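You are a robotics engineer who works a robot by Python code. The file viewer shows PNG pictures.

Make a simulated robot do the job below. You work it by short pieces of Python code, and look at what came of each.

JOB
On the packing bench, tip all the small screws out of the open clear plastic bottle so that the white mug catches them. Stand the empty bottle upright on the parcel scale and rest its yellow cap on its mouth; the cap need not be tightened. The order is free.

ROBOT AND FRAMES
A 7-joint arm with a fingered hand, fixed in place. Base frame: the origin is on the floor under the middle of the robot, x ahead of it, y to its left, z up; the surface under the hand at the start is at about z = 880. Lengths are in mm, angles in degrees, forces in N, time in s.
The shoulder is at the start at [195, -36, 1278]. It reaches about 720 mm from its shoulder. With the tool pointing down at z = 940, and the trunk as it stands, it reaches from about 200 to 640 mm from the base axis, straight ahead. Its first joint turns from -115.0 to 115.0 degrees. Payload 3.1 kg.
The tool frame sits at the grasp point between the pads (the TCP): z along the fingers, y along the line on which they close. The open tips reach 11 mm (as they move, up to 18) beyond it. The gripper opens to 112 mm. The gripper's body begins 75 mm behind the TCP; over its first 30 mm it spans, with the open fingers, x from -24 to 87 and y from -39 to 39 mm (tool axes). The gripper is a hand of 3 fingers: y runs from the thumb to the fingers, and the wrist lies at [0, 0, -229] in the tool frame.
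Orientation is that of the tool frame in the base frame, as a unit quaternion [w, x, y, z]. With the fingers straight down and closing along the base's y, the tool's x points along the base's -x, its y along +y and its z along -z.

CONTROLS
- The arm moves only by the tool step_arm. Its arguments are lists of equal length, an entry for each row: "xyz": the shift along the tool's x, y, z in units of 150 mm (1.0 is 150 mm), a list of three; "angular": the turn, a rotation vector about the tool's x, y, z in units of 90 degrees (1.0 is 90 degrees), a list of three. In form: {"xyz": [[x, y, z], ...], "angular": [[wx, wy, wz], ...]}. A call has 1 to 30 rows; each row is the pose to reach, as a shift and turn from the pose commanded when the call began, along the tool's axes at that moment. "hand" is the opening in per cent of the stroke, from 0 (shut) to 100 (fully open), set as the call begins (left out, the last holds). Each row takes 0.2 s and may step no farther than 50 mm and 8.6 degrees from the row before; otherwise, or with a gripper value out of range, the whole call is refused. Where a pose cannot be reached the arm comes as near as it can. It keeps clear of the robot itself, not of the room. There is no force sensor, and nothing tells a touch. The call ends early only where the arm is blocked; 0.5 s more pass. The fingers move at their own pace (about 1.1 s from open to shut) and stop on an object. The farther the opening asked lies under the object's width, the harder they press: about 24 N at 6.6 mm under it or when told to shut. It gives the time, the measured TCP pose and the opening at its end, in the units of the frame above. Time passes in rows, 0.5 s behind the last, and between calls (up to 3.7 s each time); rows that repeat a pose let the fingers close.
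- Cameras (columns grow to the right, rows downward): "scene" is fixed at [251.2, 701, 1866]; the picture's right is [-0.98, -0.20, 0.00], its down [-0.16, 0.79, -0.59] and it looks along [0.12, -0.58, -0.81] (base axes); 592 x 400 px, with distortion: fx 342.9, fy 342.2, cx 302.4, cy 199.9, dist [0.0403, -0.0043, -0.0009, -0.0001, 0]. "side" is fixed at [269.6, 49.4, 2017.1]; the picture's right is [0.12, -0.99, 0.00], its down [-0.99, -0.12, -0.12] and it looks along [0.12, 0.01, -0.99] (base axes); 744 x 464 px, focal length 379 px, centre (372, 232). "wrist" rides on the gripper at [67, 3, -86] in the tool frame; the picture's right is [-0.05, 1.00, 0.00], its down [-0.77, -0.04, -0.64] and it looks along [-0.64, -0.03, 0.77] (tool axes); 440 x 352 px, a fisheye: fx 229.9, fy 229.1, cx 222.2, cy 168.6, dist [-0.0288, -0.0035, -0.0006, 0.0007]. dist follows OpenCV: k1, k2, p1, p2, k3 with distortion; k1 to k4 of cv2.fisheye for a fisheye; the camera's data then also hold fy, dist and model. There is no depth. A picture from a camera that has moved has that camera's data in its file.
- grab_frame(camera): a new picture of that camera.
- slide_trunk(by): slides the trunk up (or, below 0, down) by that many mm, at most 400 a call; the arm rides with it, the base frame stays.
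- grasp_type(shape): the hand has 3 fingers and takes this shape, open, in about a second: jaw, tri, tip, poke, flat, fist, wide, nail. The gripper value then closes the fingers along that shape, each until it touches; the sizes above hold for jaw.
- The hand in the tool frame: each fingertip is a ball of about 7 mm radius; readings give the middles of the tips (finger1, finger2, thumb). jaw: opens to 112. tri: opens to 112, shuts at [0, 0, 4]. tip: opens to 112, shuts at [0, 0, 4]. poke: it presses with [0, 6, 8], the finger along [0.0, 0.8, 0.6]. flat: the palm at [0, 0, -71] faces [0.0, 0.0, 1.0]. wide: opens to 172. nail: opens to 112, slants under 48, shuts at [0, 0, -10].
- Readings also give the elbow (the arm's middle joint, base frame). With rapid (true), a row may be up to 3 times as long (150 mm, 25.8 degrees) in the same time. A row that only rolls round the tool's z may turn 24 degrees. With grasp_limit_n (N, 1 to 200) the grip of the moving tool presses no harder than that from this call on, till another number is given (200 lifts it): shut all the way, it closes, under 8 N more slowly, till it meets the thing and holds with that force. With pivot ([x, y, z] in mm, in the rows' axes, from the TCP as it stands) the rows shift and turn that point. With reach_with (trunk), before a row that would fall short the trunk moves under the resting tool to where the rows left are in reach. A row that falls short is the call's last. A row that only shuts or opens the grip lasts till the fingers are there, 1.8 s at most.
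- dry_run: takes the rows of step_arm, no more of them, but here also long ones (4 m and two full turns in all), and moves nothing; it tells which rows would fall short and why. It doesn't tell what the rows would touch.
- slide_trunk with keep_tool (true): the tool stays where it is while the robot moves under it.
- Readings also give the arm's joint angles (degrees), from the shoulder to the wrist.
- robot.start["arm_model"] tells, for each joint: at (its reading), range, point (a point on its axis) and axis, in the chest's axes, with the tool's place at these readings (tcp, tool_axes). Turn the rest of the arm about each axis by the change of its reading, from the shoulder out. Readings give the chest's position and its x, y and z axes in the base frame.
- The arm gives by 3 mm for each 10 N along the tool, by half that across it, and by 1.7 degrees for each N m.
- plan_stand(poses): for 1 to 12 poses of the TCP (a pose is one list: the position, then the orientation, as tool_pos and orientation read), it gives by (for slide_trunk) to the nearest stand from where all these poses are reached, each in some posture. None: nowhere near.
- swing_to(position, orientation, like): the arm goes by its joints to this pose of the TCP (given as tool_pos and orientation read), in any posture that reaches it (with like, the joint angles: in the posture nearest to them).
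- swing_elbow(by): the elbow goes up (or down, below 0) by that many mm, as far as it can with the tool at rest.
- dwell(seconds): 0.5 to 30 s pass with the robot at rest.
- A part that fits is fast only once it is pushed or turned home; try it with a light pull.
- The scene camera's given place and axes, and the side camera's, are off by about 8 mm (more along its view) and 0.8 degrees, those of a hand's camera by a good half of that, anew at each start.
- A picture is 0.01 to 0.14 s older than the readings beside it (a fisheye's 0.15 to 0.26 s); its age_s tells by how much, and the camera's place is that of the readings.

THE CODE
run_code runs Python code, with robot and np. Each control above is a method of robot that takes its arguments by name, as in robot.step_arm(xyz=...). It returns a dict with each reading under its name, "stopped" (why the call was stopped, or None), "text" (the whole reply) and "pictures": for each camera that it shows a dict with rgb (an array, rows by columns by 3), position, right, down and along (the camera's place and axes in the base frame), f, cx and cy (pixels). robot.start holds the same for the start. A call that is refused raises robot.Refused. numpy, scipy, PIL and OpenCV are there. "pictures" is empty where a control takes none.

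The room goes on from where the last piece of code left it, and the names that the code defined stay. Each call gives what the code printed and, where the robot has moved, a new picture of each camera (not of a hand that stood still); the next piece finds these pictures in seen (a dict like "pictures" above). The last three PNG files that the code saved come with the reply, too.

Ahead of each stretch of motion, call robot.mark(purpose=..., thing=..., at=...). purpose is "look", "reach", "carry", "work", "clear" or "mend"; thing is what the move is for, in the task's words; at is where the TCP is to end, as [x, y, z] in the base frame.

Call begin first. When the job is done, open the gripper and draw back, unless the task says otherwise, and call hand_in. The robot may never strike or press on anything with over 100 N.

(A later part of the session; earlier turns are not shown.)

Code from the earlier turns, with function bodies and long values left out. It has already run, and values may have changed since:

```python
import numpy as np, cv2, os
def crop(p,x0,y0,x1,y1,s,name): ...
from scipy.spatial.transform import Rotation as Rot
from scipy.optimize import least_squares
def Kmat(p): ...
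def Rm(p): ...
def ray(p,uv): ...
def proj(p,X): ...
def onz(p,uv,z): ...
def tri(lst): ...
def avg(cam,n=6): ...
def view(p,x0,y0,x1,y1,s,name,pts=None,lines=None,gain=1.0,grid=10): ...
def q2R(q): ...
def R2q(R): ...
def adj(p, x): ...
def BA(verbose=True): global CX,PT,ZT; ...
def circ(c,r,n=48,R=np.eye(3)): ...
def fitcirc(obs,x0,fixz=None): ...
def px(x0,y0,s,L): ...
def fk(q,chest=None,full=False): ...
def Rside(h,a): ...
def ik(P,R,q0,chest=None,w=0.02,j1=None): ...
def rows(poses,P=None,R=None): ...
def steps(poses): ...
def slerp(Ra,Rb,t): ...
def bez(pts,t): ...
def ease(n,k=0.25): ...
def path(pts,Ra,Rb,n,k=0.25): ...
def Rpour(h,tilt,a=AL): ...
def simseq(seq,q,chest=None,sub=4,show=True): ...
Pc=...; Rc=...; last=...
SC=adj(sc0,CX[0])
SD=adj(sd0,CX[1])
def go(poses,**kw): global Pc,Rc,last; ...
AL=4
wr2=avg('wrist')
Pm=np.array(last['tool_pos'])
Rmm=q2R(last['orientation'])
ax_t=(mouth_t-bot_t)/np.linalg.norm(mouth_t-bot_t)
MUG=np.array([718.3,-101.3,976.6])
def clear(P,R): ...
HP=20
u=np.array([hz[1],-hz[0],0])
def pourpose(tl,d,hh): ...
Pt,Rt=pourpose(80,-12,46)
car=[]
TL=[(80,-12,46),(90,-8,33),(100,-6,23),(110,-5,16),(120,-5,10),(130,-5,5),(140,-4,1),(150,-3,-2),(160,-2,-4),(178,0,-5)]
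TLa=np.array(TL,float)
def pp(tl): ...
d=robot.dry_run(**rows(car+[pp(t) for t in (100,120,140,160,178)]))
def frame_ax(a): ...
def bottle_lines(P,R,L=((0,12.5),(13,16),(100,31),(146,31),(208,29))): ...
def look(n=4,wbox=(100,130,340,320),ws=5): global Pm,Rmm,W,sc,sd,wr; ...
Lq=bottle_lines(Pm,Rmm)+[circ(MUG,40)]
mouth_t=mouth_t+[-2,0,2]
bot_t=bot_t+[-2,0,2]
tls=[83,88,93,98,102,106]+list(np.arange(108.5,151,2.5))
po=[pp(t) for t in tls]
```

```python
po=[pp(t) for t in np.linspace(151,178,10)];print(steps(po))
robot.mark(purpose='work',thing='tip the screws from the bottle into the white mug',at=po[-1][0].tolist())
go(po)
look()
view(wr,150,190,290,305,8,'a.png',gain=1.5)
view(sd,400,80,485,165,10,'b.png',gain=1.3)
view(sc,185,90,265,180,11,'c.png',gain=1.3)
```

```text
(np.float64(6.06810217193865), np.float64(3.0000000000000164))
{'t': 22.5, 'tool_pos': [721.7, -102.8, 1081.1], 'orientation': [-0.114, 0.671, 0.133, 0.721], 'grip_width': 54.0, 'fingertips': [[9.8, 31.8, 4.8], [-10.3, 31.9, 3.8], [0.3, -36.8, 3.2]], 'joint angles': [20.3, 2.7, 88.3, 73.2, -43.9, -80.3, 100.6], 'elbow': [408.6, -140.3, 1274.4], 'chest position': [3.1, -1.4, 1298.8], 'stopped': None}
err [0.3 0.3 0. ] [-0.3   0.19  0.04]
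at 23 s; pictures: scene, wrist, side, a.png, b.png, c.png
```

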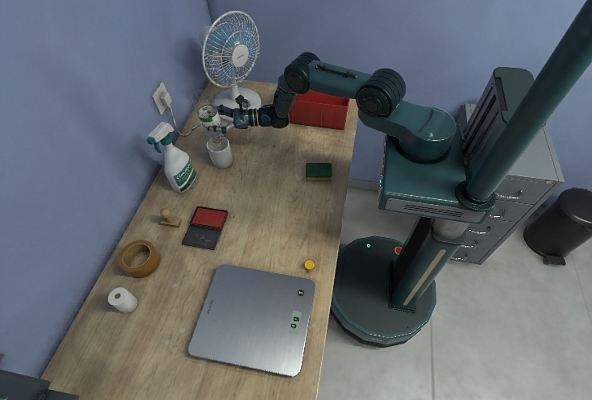

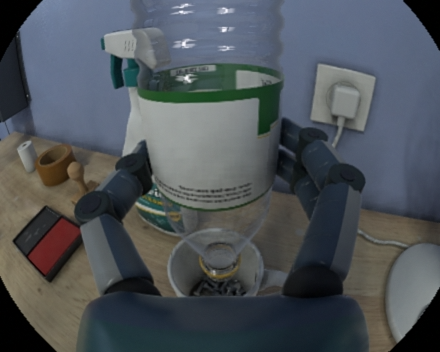

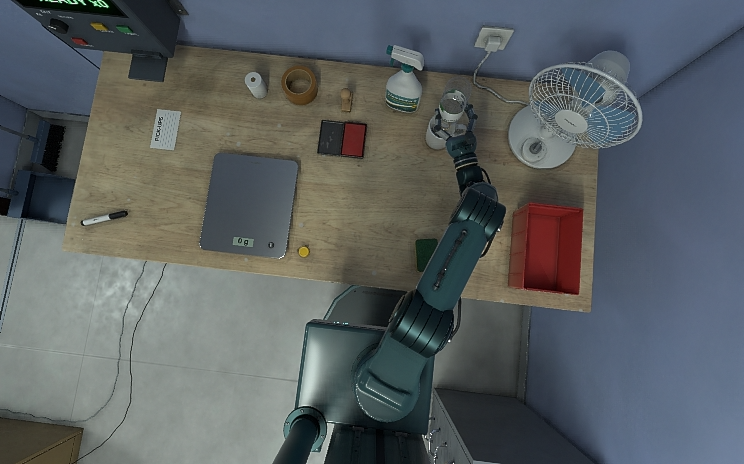

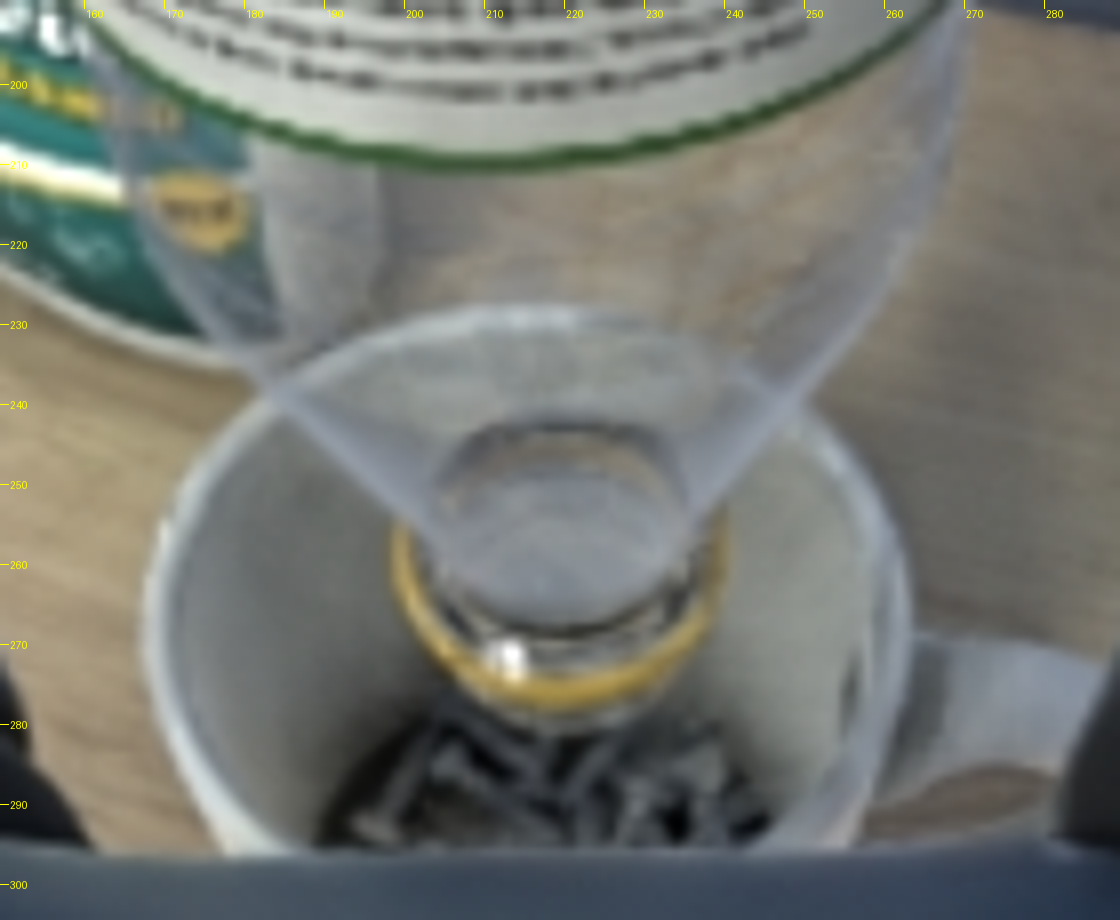

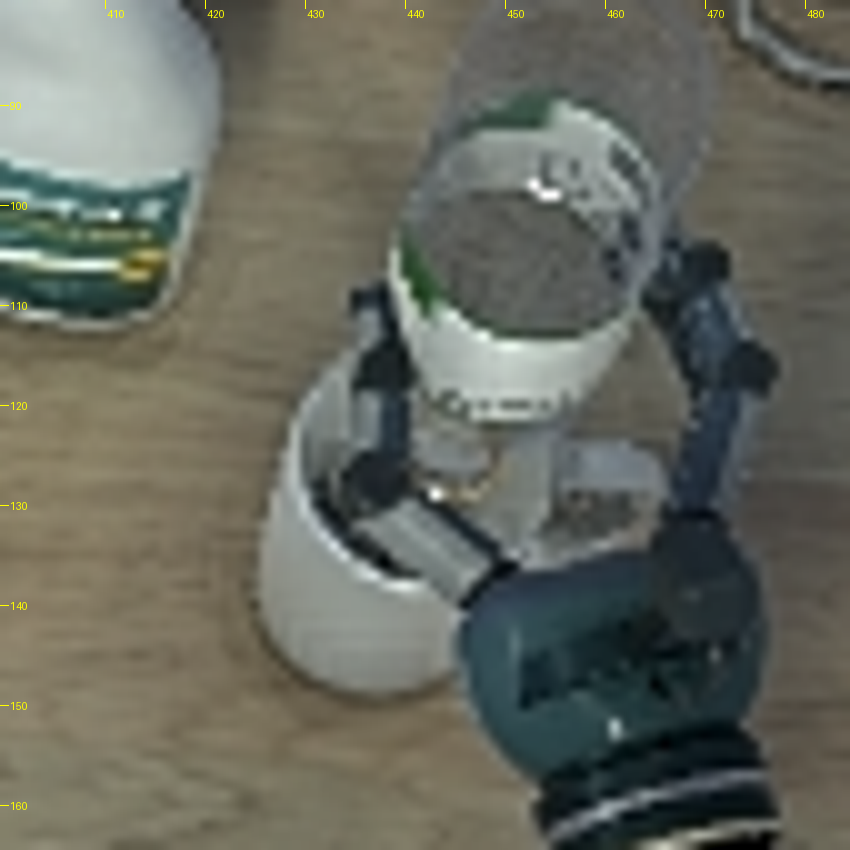

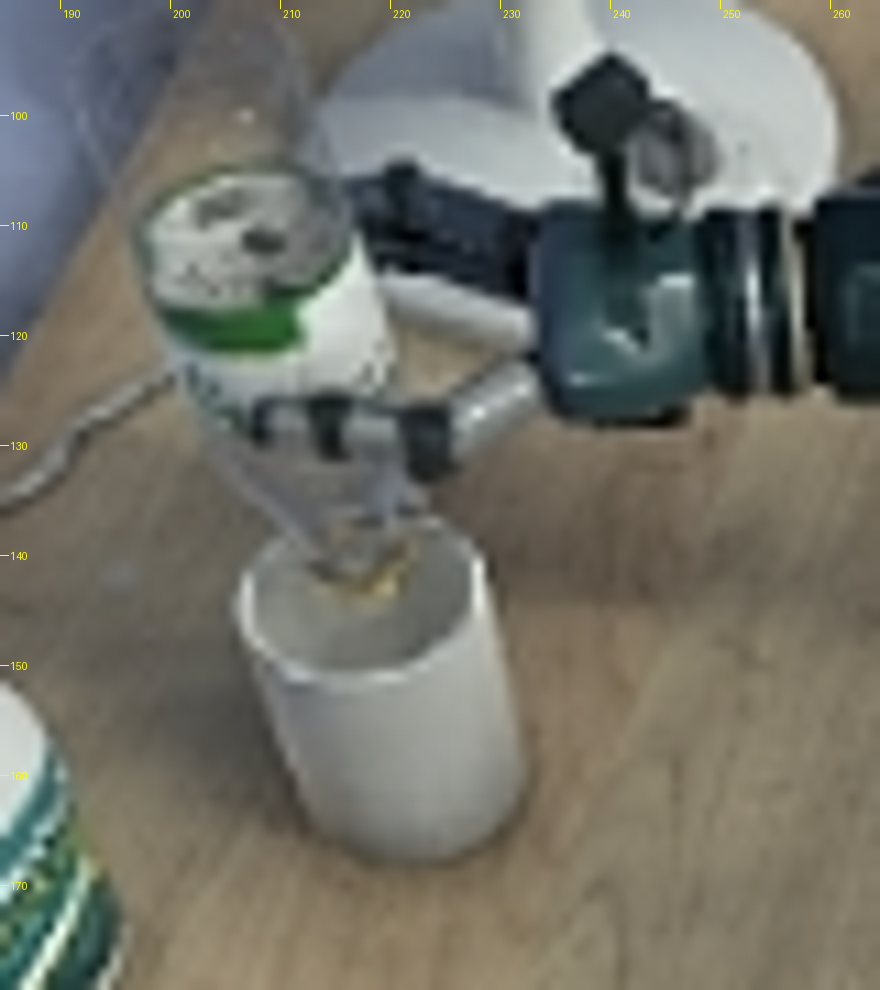

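```python
from scipy.ndimage import map_coordinates as mc, gaussian_filter as gf
def toolcam(p,r):
    P=np.array(r[0]);R=r[1];q=adj(p,CX[2]);q['position']=R.T@(q['position']-P)
    for k in('right','down','along'): q[k]=R.T@q[k]
    return q
wr5=wr;TC=toolcam(wr5,(Pm,Rmm));print(TC['position'],TC['along'])
def green(im): 
    im=np.array(im,float); return (im[...,1]-0.5*(im[...,0]+im[...,2]))/(im.sum(-1)/3+20)
def yellow(im):
    im=np.array(im,float); return (0.5*(im[...,0]+im[...,1])-im[...,2])/(im.sum(-1)/3+20)
def feats(p):
    g=gf(green(p['rgb']),0.7);y=gf(yellow(p['rgb']),0.7);L=gf(p['rgb'].mean(-1),0.7);out={}
    def peak(v,a): 
        i=np.clip(np.argmax(v),1,len(v)-2); return a+i+0.5*(v[i-1]-v[i+1])/(v[i-1]-2*v[i]+v[i+1])
    out['top']=[(c,peak(g[190:216,c],190)) for c in range(178,252,5)]
    gr=np.gradient(L,axis=0)
    out['band']=[(c,peak(gr[94:112,c],94)) for c in range(150,252,6)]
    c0=int(np.argmax(gf(y[268:280,200:245].max(0),6)))+200
    out['ring']=[(c,peak(y[262:281,c],262)) for c in range(c0-12,c0+13,3)]
    for rr in (255,258,261):
        out['ring']+=[(peak(y[rr,c0-25:c0-12],c0-25),rr),(peak(y[rr,c0+12:c0+25],c0+12),rr)]
    return out
f2=feats(wr2);f5=feats(wr5)
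view(wr2,130,70,300,290,5,'a.png',gain=1.5,pts=sum(f2.values(),[]))
view(wr5,130,70,300,290,5,'b.png',gain=1.5,pts=sum(f5.values(),[]))
```

```text
[ 67.34548323   5.25094729 -92.75501136] [-0.63906154 -0.03159244  0.76850652]
at 23 s; pictures: a.png, b.png
```

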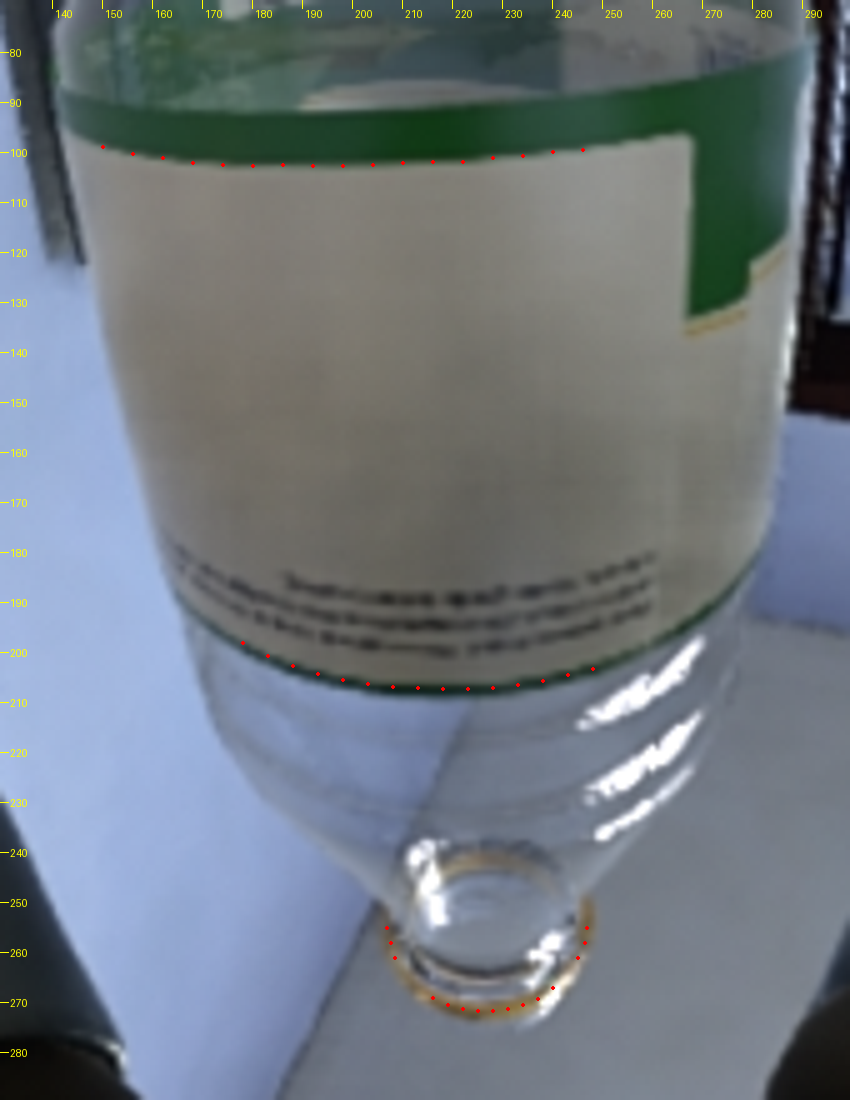

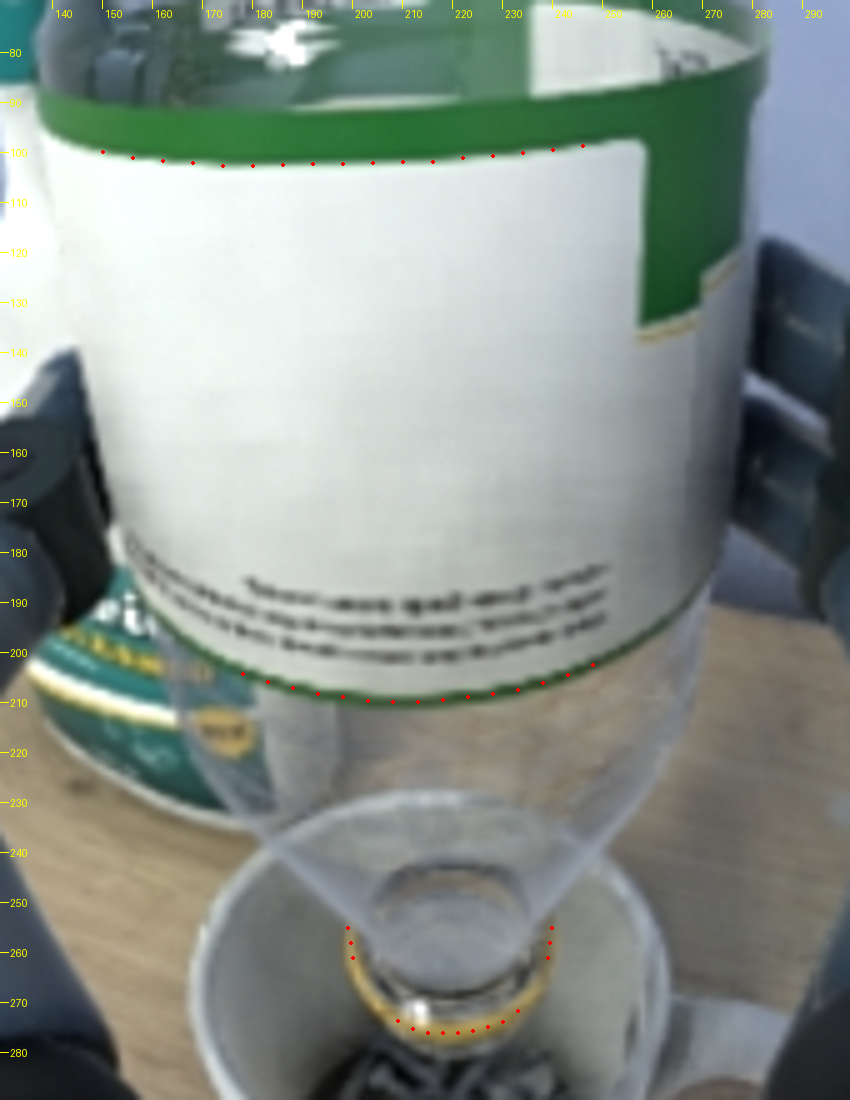

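```python
def cdist(cam,c,a,r,uvs):
    L=proj(cam,circ(c,r,360,frame_ax(a))); out=[]
    A=L[:-1];Bv=L[1:]-L[:-1]
    for q in uvs:
        t=np.clip(((q-A)*Bv).sum(1)/(Bv*Bv).sum(1),0,1); D=q-A-Bv*t[:,None]; i=np.argmin((D*D).sum(1))
        out.append((Bv[i,0]*D[i,1]-Bv[i,1]*D[i,0])/np.linalg.norm(Bv[i]))
    return np.array(out)
def sil(cam,c,a,r,uvs):
    o=np.array(cam['position']);out=[]
    for q in uvs:
        d=ray(cam,q);n=np.cross(d,a);n/=np.linalg.norm(n);out.append((abs(n@(c-o))-r)*2.3)
    return np.array(out)
P2=np.array([354.0,66.3,984.3]);R2=q2R([0.557,-0.42,0.6,0.392])
up2=R2.T@[0,0,1.];c2=R2.T@(np.array([354.1,65,879.2])-P2)
s2=[(141.2,92),(290,82),(150.3,130),(287,130)]; s5=[(137,92),(283,82),(143,125),(279,122)]
def bres(c,a,g,f,s):
    return np.r_[cdist(TC,c+a*g[0],a,g[3],np.array(f['band'])),cdist(TC,c+a*g[1],a,g[3],np.array(f['top'])),cdist(TC,c+a*g[2],a,g[4],np.array(f['ring'])),sil(TC,c,a,g[3],s)*0.7]
def res(x):
    g=x[:5];c=c2+[0,x[5],x[6]]
    a5=up2+[0,x[10],x[11]];a5/=np.linalg.norm(a5)
    return np.r_[bres(c,up2,g,f2,s2),bres(c+x[7:10],a5,g,f5,s5),(x[3]-31.2)*2,(x[2]-197)*0.5]
o=least_squares(res,np.r_[67,111,197,31,15.5,0,0,0,0,0,0,0],loss='soft_l1');print(o.x.round(3),np.std(o.fun))
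x=o.x;ax_t=up2+[0,x[10],x[11]];ax_t/=np.linalg.norm(ax_t);bot_t=c2+x[7:10];mouth_t=bot_t+ax_t*211
print(up2,ax_t,bot_t,mouth_t,np.degrees(x[10:12]))
```

```text
[ 6.75230e+01  1.12366e+02  1.96956e+02  3.11950e+01  1.55190e+01
  1.53300e+00  1.83900e+00 -9.71000e-01 -3.22000e-01  1.86100e+00
 -3.10000e-02 -2.90000e-02] 0.37059713603274397
[-0.99736782  0.00251921 -0.07246432] [-0.99446391 -0.02826532 -0.10120576] [103.93665993  -1.12247243   8.29200925] [-105.89522492   -7.08645474  -13.06240514] [-1.76855269 -1.66369558]
at 23 s; pictures: none, as the robot has not moved
```

```python
def plumb(R):
    a=R@ax_t;v=np.cross(a,[0,0,1.]);return Rot.from_rotvec(v/np.linalg.norm(v)*np.arccos(a[2])).as_matrix()@R
HF=55
Rf=plumb(Rside(HF,AL));SPOT=np.array([432,412,904.2]);Pf=SPOT-Rf@bot_t;Pup=Pf+[0,0,14]
dR=Rside(HF,AL).T@Rf
def sm(x): x=np.clip(x,0,1);return x*x*(3-2*x)
back=[]
off0=Pc-(MUG+[0,0,-5]-Rc@mouth_t)
for t in ease(30,0.15):
    tl=178*(1-np.clip(t/0.92,0,1)); w=sm((t-0.28)/0.72)
    R=Rpour(HP+(HF-HP)*w,tl,AL)@slerp(np.eye(3),dR,w)
    hh=np.interp(-tl,[-178,-140,-110,-90,-60,0],[-5,14,32,55,105,180])
    Pp=MUG+u*np.interp(-tl,[-178,-110,-90,0],[0,-6,-15,-120])+[0,0,hh]-R@mouth_t+off0*(1-t)
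    back.append((Pp*(1-w)+Pup*w,R))
print(steps(back))
for p,r in back: print(p.round(),'mouth',(p+r@mouth_t).round(),'bot',(p+r@bot_t).round(),'cam',(p+r@[87,0,-100]).round(),round(clear(p,r)))
d=robot.dry_run(**rows(back));print(d['text'])
```

```text
(np.float64(38.26663622741988), np.float64(8.27348687175474))
[ 721. -102. 1082.] mouth [ 715. -102.  975.] bot [ 720.  -95. 1186.] cam [ 620. -134. 1161.] 18
[ 719.  -97. 1083.] mouth [ 715. -102.  976.] bot [ 716.  -86. 1186.] cam [ 617. -126. 1162.] 19
[ 716.  -89. 1084.] mouth [ 715. -101.  978.] bot [ 711.  -72. 1187.] cam [ 613. -113. 1163.] 19
[ 713.  -79. 1085.] mouth [ 715. -101.  981.] bot [ 704.  -51. 1186.] cam [ 606.  -95. 1162.] 18
[ 708.  -65. 1085.] mouth [ 715. -100.  984.] bot [ 695.  -26. 1181.] cam [ 598.  -72. 1159.] 18
[ 704.  -53. 1084.] mouth [715. -99. 988.] bot [ 686.   -2. 1173.] cam [ 590.  -51. 1152.] 18
[ 699.  -40. 1080.] mouth [715. -99. 992.] bot [ 678.   21. 1162.] cam [ 583.  -30. 1143.] 19
[ 695.  -29. 1076.] mouth [714. -98. 996.] bot [ 671.   42. 1148.] cam [ 576.  -12. 1131.] 20
[ 692.  -19. 1070.] mouth [ 714.  -98. 1001.] bot [ 664.   60. 1132.] cam [ 571.    4. 1118.] 21
[ 688.   -9. 1063.] mouth [ 713.  -95. 1005.] bot [ 657.   77. 1113.] cam [ 565.   20. 1102.] 22
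[ 680.    5. 1054.] mouth [ 709.  -87. 1009.] bot [ 646.   97. 1092.] cam [ 554.   37. 1084.] 21
[ 667.   26. 1048.] mouth [ 700.  -71. 1016.] bot [ 630.  120. 1072.] cam [ 539.   58. 1067.] 27
[ 650.   49. 1042.] mouth [ 688.  -49. 1024.] bot [ 610.  145. 1053.] cam [ 522.   79. 1051.] 41
[ 632.   76. 1037.] mouth [ 673.  -23. 1032.] bot [ 587.  170. 1033.] cam [ 502.  102. 1035.] 66
[ 611.  107. 1034.] mouth [ 656.   11. 1044.] bot [ 563.  198. 1017.] cam [ 480.  127. 1022.] 102
[ 590.  139. 1032.] mouth [ 638.   47. 1056.] bot [ 539.  225. 1001.] cam [ 460.  150. 1009.] 142
[ 569.  171. 1030.] mouth [ 620.   85. 1068.] bot [517. 250. 986.] cam [440. 173. 998.] 184
[ 549.  203. 1029.] mouth [ 601.  124. 1079.] bot [497. 273. 972.] cam [423. 194. 987.] 227
[ 530.  234. 1026.] mouth [ 581.  165. 1089.] bot [480. 296. 958.] cam [409. 214. 976.] 271
[ 513.  265. 1025.] mouth [ 561.  205. 1099.] bot [466. 317. 947.] cam [398. 233. 968.] 316
[ 496.  296. 1024.] mouth [ 540.  246. 1108.] bot [455. 336. 938.] cam [389. 252. 961.] 361
[ 481.  324. 1024.] mouth [ 519.  284. 1116.] bot [446. 354. 931.] cam [382. 269. 955.] 403
[ 467.  350. 1024.] mouth [ 497.  321. 1123.] bot [441. 370. 925.] cam [378. 285. 951.] 438
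[ 455.  373. 1024.] mouth [ 475.  353. 1127.] bot [438. 384. 922.] cam [375. 298. 949.] 466
[ 444.  392. 1024.] mouth [ 454.  381. 1130.] bot [439. 394. 920.] cam [375. 309. 947.] 490
[ 436.  406. 1023.] mouth [ 438.  401. 1130.] bot [438. 402. 919.] cam [375. 317. 947.] 503
[ 432.  413. 1023.] mouth [ 434.  409. 1129.] bot [434. 409. 918.] cam [371. 323. 946.] 512
[ 430.  416. 1022.] mouth [ 432.  411. 1129.] bot [432. 411. 918.] cam [370. 326. 946.] 515
[ 430.  416. 1022.] mouth [ 432.  412. 1129.] bot [432. 412. 918.] cam [370. 326. 946.] 516
[ 430.  416. 1022.] mouth [ 432.  412. 1129.] bot [432. 412. 918.] cam [370. 326. 946.] 516
would fall short: row 26, 27, 28, 29, 30 (row 26: the arm would meet the robot's body; short by 3.0 mm and 62.0 degrees; another posture of the arm reaches the last pose; with reach_with the robot looks for a place from which the rows are in reach)
fingertips at the last pose, as now bent (base frame): [[406.0, 437.0, 1011.0], [406.0, 439.0, 1031.0], [462.0, 397.0, 1023.0]]
at 23 s; pictures: scene, wrist, side
```

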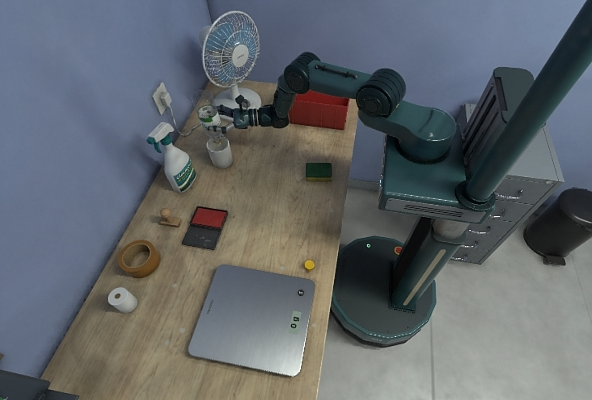

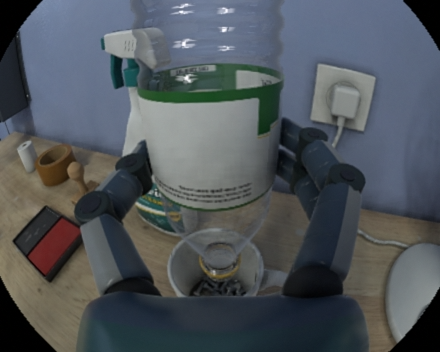

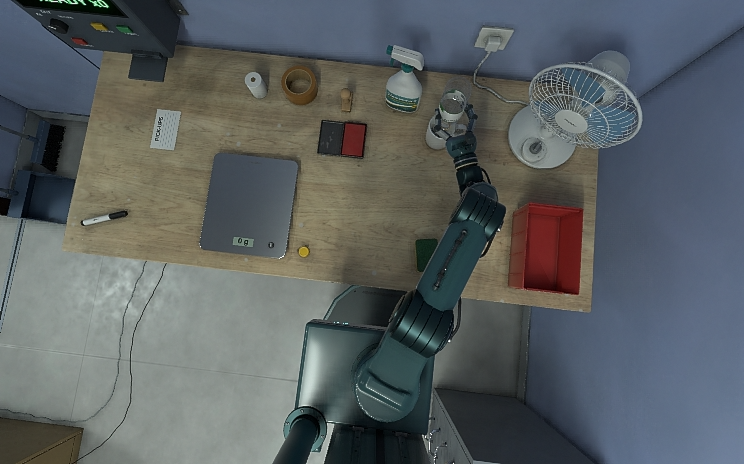

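```python
def mkback(HF,spot,arc=45):
    Rf=plumb(Rside(HF,AL));Pf=np.array(spot)-Rf@bot_t;Pup=Pf+[0,0,14];dR=Rside(HF,AL).T@Rf
    back=[]
    for t in ease(30,0.15):
        tl=178*(1-np.clip(t/0.92,0,1)); w=sm((t-0.28)/0.72)
        R=Rpour(HP+(HF-HP)*w,tl,AL)@slerp(np.eye(3),dR,w)
        hh=np.interp(-tl,[-178,-140,-110,-90,-60,0],[-5,14,32,55,105,180])
        Pp=MUG+u*np.interp(-tl,[-178,-110,-90,0],[0,-6,-15,-120])+[0,0,hh]-R@mouth_t+off0*(1-t)
        back.append((Pp*(1-w)+Pup*w+[0,0,arc*np.sin(np.pi*np.clip((t-0.45)/0.55,0,1))**2*0.7],R))
    return back,Pf,Rf
for HF,spot in [(45,[440,420,904.2]),(40,[440,420,904.2]),(55,[450,430,904.2]),(65,[440,420,904.2]),(75,[440,420,904.2])]:
    back,Pf,Rf=mkback(HF,spot)
    print(HF,spot,steps(back),robot.dry_run(**rows(back))['text'].split('\n')[0])
    simseq(back[3::4]+[back[-1]],np.array(last['joint angles']),sub=2)
```

```text
45 [440, 420, 904.2] (np.float64(38.72756487439522), np.float64(8.016429795289595)) would fall short: row 27, 28, 29, 30 (row 27: the arm would meet the robot's body; short by 1.0 mm and 54.0 degrees; another posture of the arm reaches the last pose; with reach_with the robot looks for a place from which the rows are in reach)
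   [ 713.  -79. 1085.] [ 18.   3.  86.  79. -42. -83.  85.] 0.0 [ 415. -128. 1281.]
   [ 695.  -29. 1076.] [ 14.   3.  85.  87. -39. -87.  49.] 0.0 [ 424. -100. 1285.]
   [ 668.   26. 1048.] [  9.   2.  88.  92. -36. -91.  14.] 0.0 [ 431.  -66. 1272.]
   [ 596.  143. 1039.] [  -1.   -4.   88.  109.  -27. -104.  -24.] 0.0 [ 435.   26. 1272.]
   [ 521.  272. 1056.] [ -18.  -11.   84.  121.  -10. -111.  -52.] 0.0 [ 400.  162. 1291.]
   [ 463.  381. 1041.] [ -34.  -16.   85.  116.    7. -105.  -76.] 0.0 [ 329.  261. 1288.]
   [ 439.  424. 1023.] [ -40.  -17.   88.  108.   13. -100.  -88.] 0.0 [ 295.  290. 1273.]
   [ 439.  424. 1022.] [ -40.  -17.   88.  108.   13. -100.  -88.] 0.0 [ 294.  290. 1273.]
40 [440, 420, 904.2] (np.float64(38.762901597810234), np.float64(7.91632694830698)) every row is in reach
   [ 713.  -79. 1085.] [ 18.   3.  86.  79. -42. -83.  85.] 0.0 [ 415. -128. 1281.]
   [ 695.  -29. 1076.] [ 14.   3.  85.  87. -39. -87.  49.] 0.0 [ 424. -100. 1285.]
   [ 668.   26. 1048.] [  9.   2.  88.  92. -36. -91.  14.] 0.0 [ 431.  -65. 1272.]
   [ 597.  144. 1039.] [  -2.   -4.   88.  109.  -25. -104.  -24.] 0.0 [ 435.   33. 1272.]
   [ 522.  273. 1056.] [ -21.  -10.   84.  121.   -5. -111.  -50.] 0.0 [ 394.  175. 1290.]
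   [ 464.  381. 1041.] [ -38.  -14.   84.  116.   14. -104.  -74.] 0.0 [ 316.  275. 1288.]
   [ 440.  424. 1023.] [-44. -15.  88. 108.  20. -99. -86.] 0.0 [ 279.  303. 1274.]
   [ 439.  425. 1022.] [-45. -15.  88. 107.  20. -99. -86.] 0.0 [ 279.  303. 1273.]
55 [450, 430, 904.2] (np.float64(38.86224409495953), np.float64(8.27348687175474)) would fall short: row 26, 27, 28, 29, 30 (row 26: the arm would meet the robot's body; short by 2.0 mm and 47.0 degrees; another posture of the arm reaches the last pose; with reach_with the robot looks for a place from which the rows are in reach)
   [ 713.  -79. 1085.] [ 18.   3.  86.  79. -42. -83.  85.] 0.0 [ 415. -128. 1281.]
   [ 695.  -29. 1076.] [ 14.   3.  85.  87. -39. -87.  49.] 0.0 [ 424. -100. 1285.]
   [ 668.   27. 1048.] [  9.   2.  88.  92. -37. -91.  14.] 0.0 [ 430.  -67. 1272.]
   [ 595.  144. 1039.] [   0.   -5.   88.  107.  -31. -102.  -25.] 0.0 [ 436.   16. 1272.]
   [ 524.  277. 1056.] [ -13.  -13.   83.  119.  -19. -107.  -55.] 0.0 [ 410.  139. 1294.]
   [ 471.  389. 1041.] [ -27.  -18.   84.  112.   -8. -100.  -81.] 0.0 [ 354.  231. 1291.]
   [ 448.  433. 1023.] [-32. -20.  88. 104.  -3. -96. -92.] 0.0 [ 327.  259. 1275.]
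   [ 448.  434. 1022.] [-32. -20.  88. 104.  -3. -96. -92.] 0.0 [ 326.  260. 1275.]
65 [440, 420, 904.2] (np.float64(38.39235527710818), np.float64(8.600474955488645)) would fall short: row 26, 27, 28, 29, 30 (row 26: the arm would meet the robot's body; short by 3.0 mm and 60.0 degrees; another posture of the arm reaches the last pose; with reach_with the robot looks for a place from which the rows are in reach)
   [ 713.  -79. 1085.] [ 18.   3.  86.  79. -42. -83.  85.] 0.0 [ 415. -128. 1281.]
   [ 695.  -29. 1076.] [ 14.   3.  85.  87. -39. -87.  49.] 0.0 [ 424. -100. 1285.]
   [ 666.   26. 1048.] [ 10.   2.  88.  92. -38. -91.  14.] 0.0 [ 430.  -70. 1272.]
   [ 588.  139. 1039.] [   3.   -5.   88.  107.  -37. -101.  -26.] 0.0 [4.360e+02 1.000e+00 1.272e+03]
   [ 515.  268. 1056.] [  -8.  -14.   83.  118.  -30. -105.  -58.] 0.0 [ 419.  110. 1295.]
   [ 461.  379. 1041.] [-19. -21.  84. 112. -22. -99. -84.] 0.0 [ 375.  199. 1291.]
   [ 438.  423. 1023.] [-24. -23.  88. 105. -18. -96. -95.] 0.0 [ 351.  228. 1275.]
   [ 437.  424. 1022.] [-24. -23.  88. 104. -18. -96. -95.] 0.0 [ 351.  229. 1275.]
75 [440, 420, 904.2] (np.float64(38.14200377590886), np.float64(8.989766384748872)) would fall short: row 26 (row 26: the arm would meet the robot's body; short by 3.0 mm and 59.0 degrees; another posture of the arm reaches the last pose; with reach_with the robot looks for a place from which the rows are in reach)
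   [ 713.  -79. 1085.] [ 18.   3.  86.  79. -42. -83.  85.] 0.0 [ 415. -128. 1281.]
   [ 695.  -29. 1076.] [ 14.   3.  85.  87. -39. -87.  49.] 0.0 [ 424. -100. 1285.]
   [ 665.   25. 1048.] [ 10.   2.  89.  92. -39. -91.  14.] 0.0 [ 430.  -72. 1271.]
   [ 585.  137. 1039.] [   5.   -5.   88.  106.  -41. -100.  -26.] 0.0 [ 436.  -12. 1273.]
   [ 512.  265. 1056.] [  -4.  -15.   82.  116.  -39. -100.  -59.] 0.0 [ 425.   85. 1297.]
   [ 460.  379. 1041.] [-13. -22.  83. 107. -35. -93. -85.] 0.0 [ 391.  170. 1293.]
   [ 437.  423. 1023.] [-18. -24.  88.  99. -33. -90. -95.] 0.0 [ 372.  198. 1275.]
   [ 437.  423. 1022.] [-18. -24.  88.  99. -33. -90. -95.] 0.0 [ 372.  199. 1275.]
at 23 s; pictures: scene, wrist, side
```

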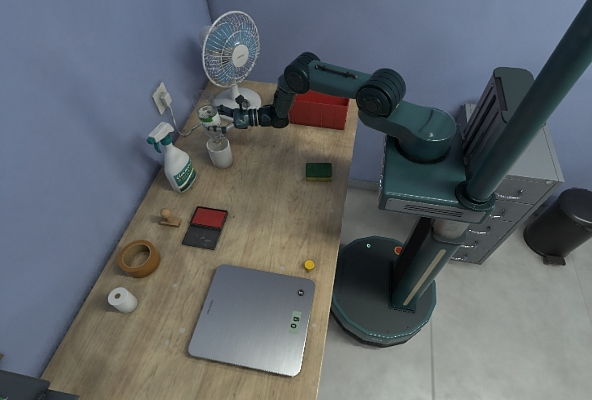

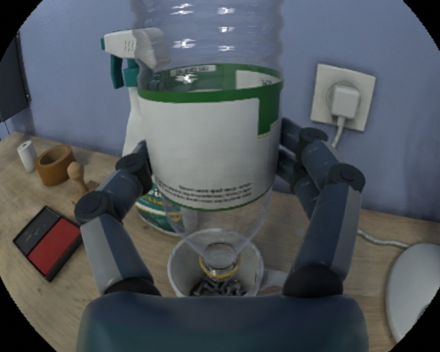

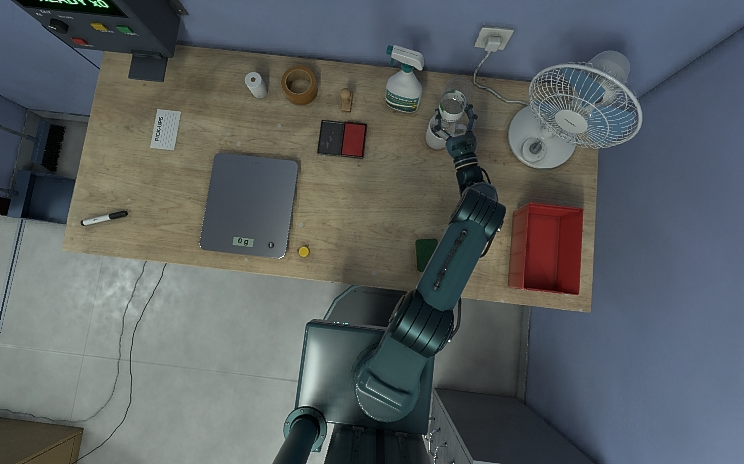

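```python
for HF,spot in [(30,[440,420,904.2]),(35,[440,420,904.2]),(40,[440,420,904.2]),(40,[455,420,904.2]),(35,[455,410,904.2]),(80,[440,420,904.2]),(85,[440,420,904.2]),(55,[440,420,904.2])]:
    back,Pf,Rf=mkback(HF,spot)
    a=robot.dry_run(**rows(back))['text'].split('\n')[0]
    seq=back[1::2]+[(Pf,Rf),(Pf-Rf[:,2]*30+[0,0,5],Rf),(Pf-Rf[:,2]*60+[0,0,10],Rf)]
    b=robot.dry_run(**rows(seq))['text'].split('\n')[0]
    print(HF,spot,a[:130],'|',b[:150])
```

```text
30 [440, 420, 904.2] every row is in reach | every row is in reach
35 [440, 420, 904.2] every row is in reach | every row is in reach
40 [440, 420, 904.2] every row is in reach | every row is in reach
40 [455, 420, 904.2] every row is in reach | every row is in reach
35 [455, 410, 904.2] every row is in reach | every row is in reach
80 [440, 420, 904.2] every row is in reach | every row is in reach
85 [440, 420, 904.2] every row is in reach | every row is in reach
55 [440, 420, 904.2] would fall short: row 26, 27, 28, 29, 30 (row 26: the arm would meet the robot's body; short by 3.0 mm and 58.0 degrees; another p | would fall short: row 13, 14, 15, 16, 17, 18 (row 13: the arm would meet the robot's body; short by 7.0 mm and 59.0 degrees; another posture of the ar
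at 23 s; pictures: scene, wrist, side
```

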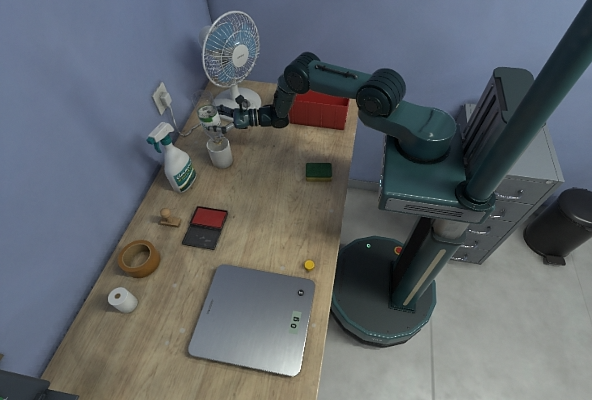

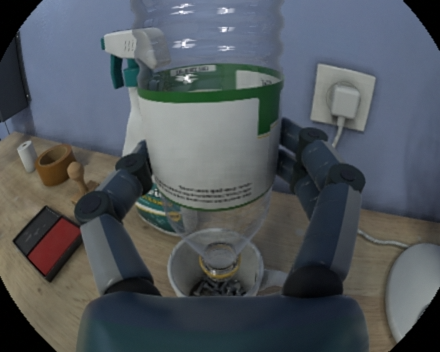

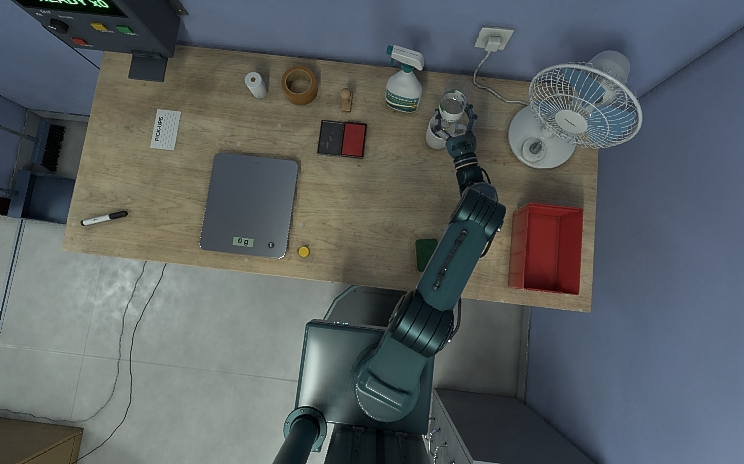

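```python
def Rdown(h): return Rside(h,90)
HF=32;SPOT=np.array([445,415,904.2])
back,Pf,Rf=mkback(HF,SPOT)
for dp in ([20,0,0],[-20,0,0],[0,20,0],[0,-20,0],[0,0,30],[0,0,-20]):
    seq=[(p+np.array(dp)*sm((i-10)/10),r) for i,(p,r) in enumerate(back)]
    print(dp,robot.dry_run(**rows(seq))['text'].split('\n')[0][:140])
CAP=PT['cap'].copy()
for hc in (32,50):
    P1=Pf-Rf[:,2]*60+[0,0,5]
    seq=back[1::3]+[(Pf,Rf),(P1,Rf)]+[(bez([P1,[340,330,1010],[322,262,990],[322,262,930]],t),slerp(Rf,Rdown(hc),t)) for t in np.linspace(0.125,1,8)]+[(np.array([322,262,z]),Rdown(hc)) for z in (890,950,1050)]+[(np.array([370,330,1150]),Rdown(hc)),(np.array([445,415,1145]),Rdown(hc)),(np.array([445,415,1110]),Rdown(hc)),(np.array([445,415,1170]),Rdown(hc))]
    print(hc,robot.dry_run(**rows(seq))['text'].split('\n')[0])
    simseq(seq[8:],simseq(seq[:8],np.array(last['joint angles']),sub=2,show=False),sub=2)
```

```text
[20, 0, 0] every row is in reach
[-20, 0, 0] every row is in reach
[0, 20, 0] every row is in reach
[0, -20, 0] every row is in reach
[0, 0, 30] every row is in reach
[0, 0, -20] every row is in reach
32 would fall short: row 13, 14, 15, 16, 17, 18, 23, 24, 25, 26, 27 (row 13: the arm would meet the robot's body; short by 5.0 mm and 58.0 degrees; another posture of the arm reaches the last pose; with reach_with the robot looks for a place from which the rows are in reach)
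   [ 451.  409. 1028.] [-49. -12.  87. 108.  29. -97. -84.] 0.0 [ 269.  312. 1279.]
   [ 445.  420. 1022.] [-50. -12.  88. 105.  30. -96. -85.] 0.0 [ 261.  317. 1274.]
   [ 445.  420. 1008.] [-50. -12.  91. 102.  30. -95. -85.] 0.0 [ 260.  315. 1260.]
   [ 394.  388. 1019.] [ -55.  -13.   91.  115.   38. -105.  -76.] 0.0 [ 227.  334. 1261.]
   [ 375.  366. 1015.] [ -56.  -13.   84.  128.   36. -100.  -72.] 0.0 [ 222.  339. 1289.]
   [ 360.  344. 1010.] [-56. -13.  78. 139.  33. -93. -70.] 0.0 [ 226.  337. 1316.]
   [ 348.  323. 1003.] [-54. -12.  71. 146.  27. -84. -71.] 0.0 [ 236.  328. 1344.]
   [338. 303. 994.] [-38. -37.  63. 147.  30. -66. -69.] 0.0 [ 228.  304. 1377.]
   [331. 287. 982.] [-34. -36.  57. 147.  25. -52. -72.] 0.0 [ 249.  282. 1398.]
   [326. 274. 968.] [-32. -32.  55. 143.  19. -37. -75.] 0.0 [ 272.  264. 1408.]
   [323. 265. 951.] [-30. -28.  55. 136.  14. -21. -77.] 0.0 [ 293.  252. 1405.]
   [322. 262. 930.] [-31. -22.  60. 124.   0.  -4. -69.] 0.0 [ 312.  249. 1388.]
   [322 262 890] [-31. -22.  70. 118.  -0.  -7. -69.] 0.0 [ 320.  259. 1348.]
   [322 262 950] [-31. -23.  55. 127.  -0.  -2. -69.] 0.0 [ 307.  242. 1407.]
   [ 322  262 1050] [-30. -23.  29. 135.   0.  16. -69.] 0.0 [ 266.  187. 1488.]
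   [ 370  330 1150] [-34. -19.  23. 108.   0.  49. -70.] 0.0 [ 252.  176. 1502.]
   [ 445  415 1145] [-40. -10.  50.  60.   0.  69. -72.] 0.0 [ 299.  244. 1423.]
   [ 445  415 1110] [-39. -10.  54.  63.   0.  63. -72.] 0.0 [ 304.  249. 1412.]
   [ 445  415 1170] [-40.  -9.  49.  57.   0.  74. -73.] 0.0 [ 297.  242. 1429.]
50 would fall short: row 13, 14, 15, 16, 17, 18, 23, 24, 25, 26, 27 (row 13: the arm would meet the robot's body; short by 5.0 mm and 57.0 degrees; another posture of the arm reaches the last pose; with reach_with the robot looks for a place from which the rows are in reach)
   [ 451.  409. 1028.] [-49. -12.  87. 108.  29. -97. -84.] 0.0 [ 269.  312. 1279.]
   [ 445.  420. 1022.] [-50. -12.  88. 105.  30. -96. -85.] 0.0 [ 261.  317. 1274.]
   [ 445.  420. 1008.] [-50. -12.  91. 102.  30. -95. -85.] 0.0 [ 260.  315. 1260.]
   [ 394.  388. 1019.] [ -55.  -13.   91.  115.   38. -105.  -76.] 0.0 [ 227.  334. 1261.]
   [ 375.  366. 1015.] [ -55.  -14.   85.  129.   35. -101.  -74.] 0.0 [ 227.  336. 1287.]
   [ 360.  344. 1010.] [-53. -14.  78. 139.  29. -96. -75.] 0.0 [ 235.  332. 1313.]
   [ 348.  323. 1003.] [-50. -15.  72. 146.  23. -87. -78.] 0.0 [ 248.  321. 1340.]
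   [338. 303. 994.] [-32. -43.  63. 147.  27. -67. -77.] 0.0 [ 236.  293. 1377.]
   [331. 287. 982.] [-29. -41.  57. 147.  21. -53. -81.] 0.0 [ 256.  271. 1398.]
   [326. 274. 968.] [-27. -37.  55. 143.  15. -37. -86.] 0.0 [ 277.  255. 1408.]
   [323. 265. 951.] [-27. -33.  55. 135.  10. -21. -89.] 0.0 [ 295.  246. 1405.]
   [322. 262. 930.] [-28. -27.  60. 124.   0.  -4. -85.] 0.0 [ 311.  246. 1388.]
   [322 262 890] [-28. -27.  70. 117.  -0.  -7. -85.] 0.0 [ 318.  256. 1348.]
   [322 262 950] [-28. -27.  55. 126.  -0.  -1. -85.] 0.0 [ 306.  239. 1407.]
   [ 322  262 1050] [-27. -28.  29. 134.   0.  16. -85.] 0.0 [ 267.  183. 1487.]
   [ 370  330 1150] [-31. -23.  24. 107.   0.  49. -86.] 0.0 [ 255.  174. 1501.]
   [ 445  415 1145] [-38. -12.  51.  60.   0.  69. -90.] 0.0 [ 301.  243. 1422.]
   [ 445  415 1110] [-38. -12.  54.  63.   0.  63. -90.] 0.0 [ 305.  247. 1411.]
   [ 445  415 1170] [-39. -11.  49.  57.   0.  74. -90.] 0.0 [ 298.  241. 1428.]
at 23 s; pictures: scene, wrist, side
```

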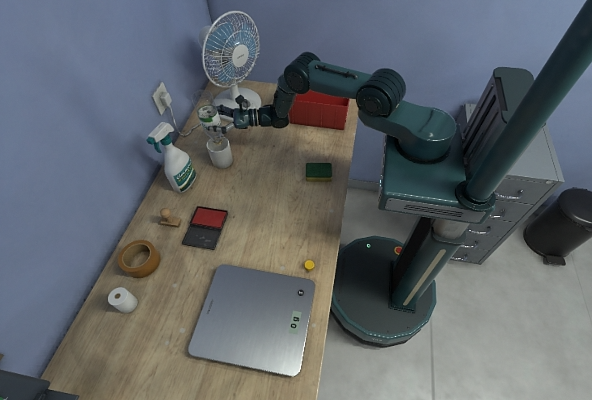

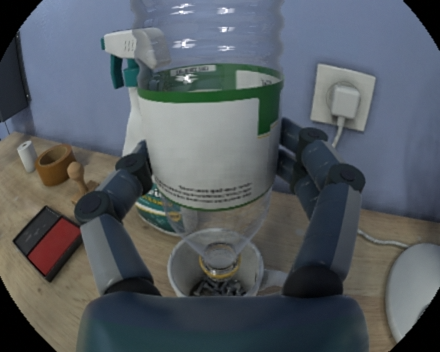

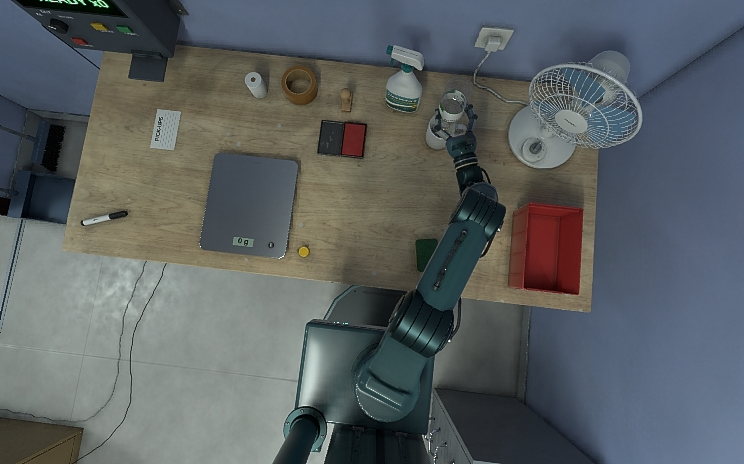

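```python
def short(t): 
    t=t.split('\n')[0]; return t[:150]
for HF,hc,mid in [(32,32,[400,330,1000]),(32,50,[380,300,980]),(85,85,[400,300,1010]),(85,60,[400,300,1010]),(90,90,[400,300,1010]),(90,60,[420,300,1000]),(90,45,[420,280,1000]),(100,80,[420,280,1000])]:
    back,Pf,Rf=mkback(HF,SPOT)
    P1=Pf-Rf[:,2]*55+[0,0,5]
    seq=back[1::3]+[(Pf,Rf),(P1,Rf)]+[(bez([P1,mid,[322,262,970],[322,262,930]],t),slerp(Rf,Rdown(hc),t)) for t in np.linspace(0.125,1,8)]+[(np.array([322,262,z]),Rdown(hc)) for z in (890,950)]+[(np.array([345,290,1050]),Rdown(hc)),(np.array([390,345,1150]),Rdown(hc)),(np.array([445,415,1145]),Rdown(hc)),(np.array([445,415,1110]),Rdown(hc)),(np.array([445,415,1170]),Rdown(hc))]
    print(HF,hc,short(robot.dry_run(**rows(seq))['text']))
```

```text
32 32 would fall short: row 13, 14, 15, 16, 17, 18, 23, 24, 25, 26, 27 (row 13: the arm would meet the robot's body; short by 4.0 mm and 56.0 degrees; anoth
32 50 would fall short: row 13, 14, 15, 16, 17, 18, 23, 24, 25, 26, 27 (row 13: the arm would meet the robot's body; short by 6.0 mm and 59.0 degrees; anoth
85 85 would fall short: row 23, 24, 25, 26, 27 (row 23: the arm can't take that pose from this posture; short by 89.0 mm and 0.0 degrees; another posture of
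85 60 would fall short: row 23, 24, 25, 26, 27 (row 23: the arm can't take that pose from this posture; short by 89.0 mm and 0.0 degrees; another posture of
90 90 would fall short: row 23, 24, 25, 26, 27 (row 23: the arm can't take that pose from this posture; short by 89.0 mm and 0.0 degrees; another posture of
90 60 would fall short: row 23, 24, 25, 26, 27 (row 23: the arm can't take that pose from this posture; short by 89.0 mm and 0.0 degrees; another posture of
90 45 would fall short: row 23, 24, 25, 26, 27 (row 23: the arm can't take that pose from this posture; short by 88.0 mm and 0.0 degrees; another posture of
100 80 would fall short: row 23, 24, 25, 26, 27 (row 23: the arm can't take that pose from this posture; short by 89.0 mm and 0.0 degrees; another posture of
at 23 s; pictures: scene, wrist, side
```

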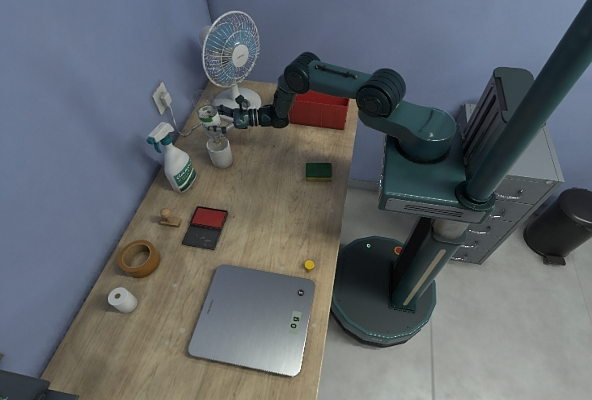

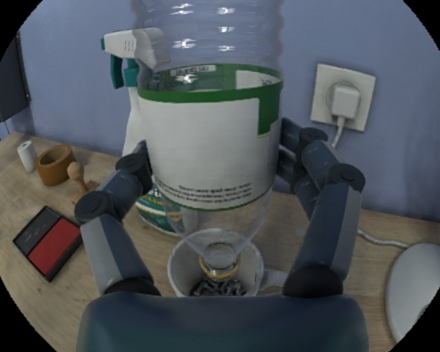

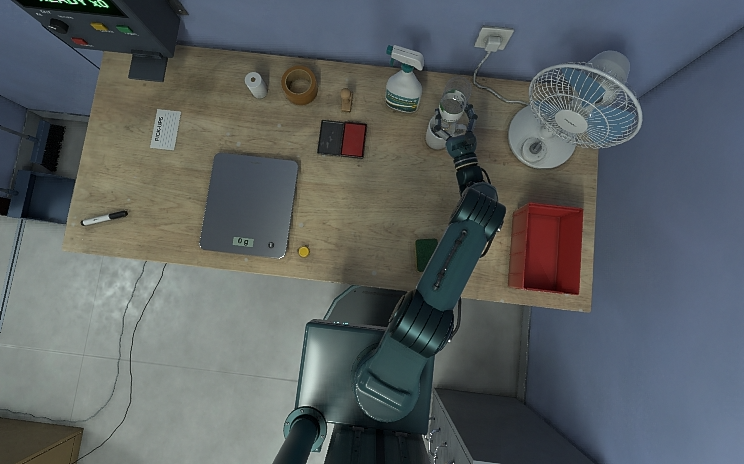

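```python
def retime(fn,n,k=0.12,mm=45,dg=8):
    ts=np.linspace(0,1,400);L=[fn(t) for t in ts]
    ds=[np.hypot(np.linalg.norm(a[0]-b[0])/mm*0.7,np.degrees(Rot.from_matrix(a[1].T@b[1]).magnitude())/dg) for a,b in zip(L,L[1:])]
    s=np.r_[0,np.cumsum(ds)];s/=s[-1]
    return [fn(t) for t in np.interp(ease(n,k),s,ts)]
HF=90;SPOT=np.array([440,420,904.2])
Rf=plumb(Rside(HF,AL));Pf=SPOT-Rf@bot_t;Pup=Pf+[0,0,14];dR=Rside(HF,AL).T@Rf
def fback(t):
    tl=178*(1-np.clip(t/0.92,0,1)); w=sm((t-0.28)/0.72)
    R=Rpour(HP+(HF-HP)*w,tl,AL)@slerp(np.eye(3),dR,w)
    hh=np.interp(-tl,[-178,-140,-110,-90,-60,0],[-5,14,32,55,105,180])
    Pp=MUG+u*np.interp(-tl,[-178,-110,-90,0],[0,-6,-15,-120])+[0,0,hh]-R@mouth_t+off0*(1-t)
    return Pp*(1-w)+Pup*w+[0,0,32*np.sin(np.pi*np.clip((t-0.45)/0.55,0,1))],R
back=retime(fback,30);print(steps(back))
for p,r in back[::2]+[back[-1]]: print(p.round(),'mouth',(p+r@mouth_t).round(),'bot',(p+r@bot_t).round(),'cam',(p+r@[87,0,-100]).round(),round(clear(p,r)))
ok=True
for dp in ([0,0,0],[20,0,0],[-20,0,0],[0,20,0],[0,-20,0],[0,0,30],[0,0,-20]):
    seq=[(p+np.array(dp)*sm((i-10)/10),r) for i,(p,r) in enumerate(back)]
    t=short(robot.dry_run(**rows(seq))['text']);print(dp,t);ok&='every row' in t
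if ok and steps(back)[1]<8.55:
    robot.mark(purpose='carry',thing='empty bottle, to the parcel scale',at=Pf.tolist())
    go(back)
```

```text
(np.float64(30.378268926506646), np.float64(8.073260420081679))
[ 721. -101. 1082.] mouth [ 715. -102.  975.] bot [ 719.  -94. 1186.] cam [ 620. -133. 1161.] 18
[ 715.  -85. 1085.] mouth [ 715. -101.  979.] bot [ 708.  -63. 1187.] cam [ 610. -105. 1163.] 18
[ 705.  -57. 1084.] mouth [ 715. -100.  987.] bot [ 689.  -11. 1176.] cam [ 593.  -59. 1155.] 18
[ 696.  -32. 1077.] mouth [714. -98. 995.] bot [ 672.   37. 1151.] cam [ 578.  -16. 1135.] 19
[ 688.  -11. 1064.] mouth [ 714.  -96. 1004.] bot [ 658.   75. 1115.] cam [ 565.   17. 1104.] 23
[ 666.   22. 1049.] mouth [ 701.  -73. 1015.] bot [ 627.  115. 1075.] cam [ 538.   50. 1070.] 26
[ 633.   63. 1038.] mouth [ 681.  -32. 1029.] bot [ 582.  154. 1040.] cam [ 501.   80. 1040.] 56
[ 596.  111. 1044.] mouth [ 656.   23. 1058.] bot [ 535.  193. 1023.] cam [ 465.  109. 1029.] 119
[ 563.  159. 1051.] mouth [ 631.   85. 1086.] bot [ 495.  226. 1009.] cam [ 437.  134. 1020.] 188
[ 534.  208. 1055.] mouth [ 606.  151. 1111.] bot [466. 258. 994.] cam [ 420.  159. 1010.] 260
[ 510.  258. 1057.] mouth [ 578.  219. 1130.] bot [447. 290. 979.] cam [ 414.  187. 1000.] 332
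[ 489.  309. 1056.] mouth [ 545.  286. 1144.] bot [439. 324. 966.] cam [417. 219. 989.] 396
[ 469.  357. 1051.] mouth [ 507.  346. 1151.] bot [438. 361. 952.] cam [425. 255. 978.] 450
[ 450.  396. 1043.] mouth [ 465.  392. 1148.] bot [443. 395. 939.] cam [436. 289. 966.] 492
[ 438.  419. 1029.] mouth [ 442.  417. 1136.] bot [442. 417. 925.] cam [439. 311. 953.] 515
[ 436.  422. 1022.] mouth [ 440.  420. 1129.] bot [440. 420. 918.] cam [438. 314. 946.] 519
[0, 0, 0] every row is in reach
[20, 0, 0] every row is in reach
[-20, 0, 0] every row is in reach
[0, 20, 0] every row is in reach
[0, -20, 0] every row is in reach
[0, 0, 30] every row is in reach
[0, 0, -20] every row is in reach
{'t': 29.6, 'tool_pos': [434.8, 424.0, 1023.8], 'orientation': [-0.48, 0.532, -0.517, -0.469], 'grip_width': 53.7, 'fingertips': [[9.8, 31.8, 4.8], [-10.3, 31.9, 3.8], [0.3, -36.8, 3.2]], 'joint angles': [-11.5, -23.5, 88.8, 86.5, -55.5, -81.7, -87.7], 'elbow': [392.5, 162.2, 1269.3], 'chest position': [2.2, 3.5, 1299.9], 'stopped': None}
err [-1.1  1.7  1.4] [0.08 0.14 0.28]
at 30 s; pictures: scene, wrist, side
```

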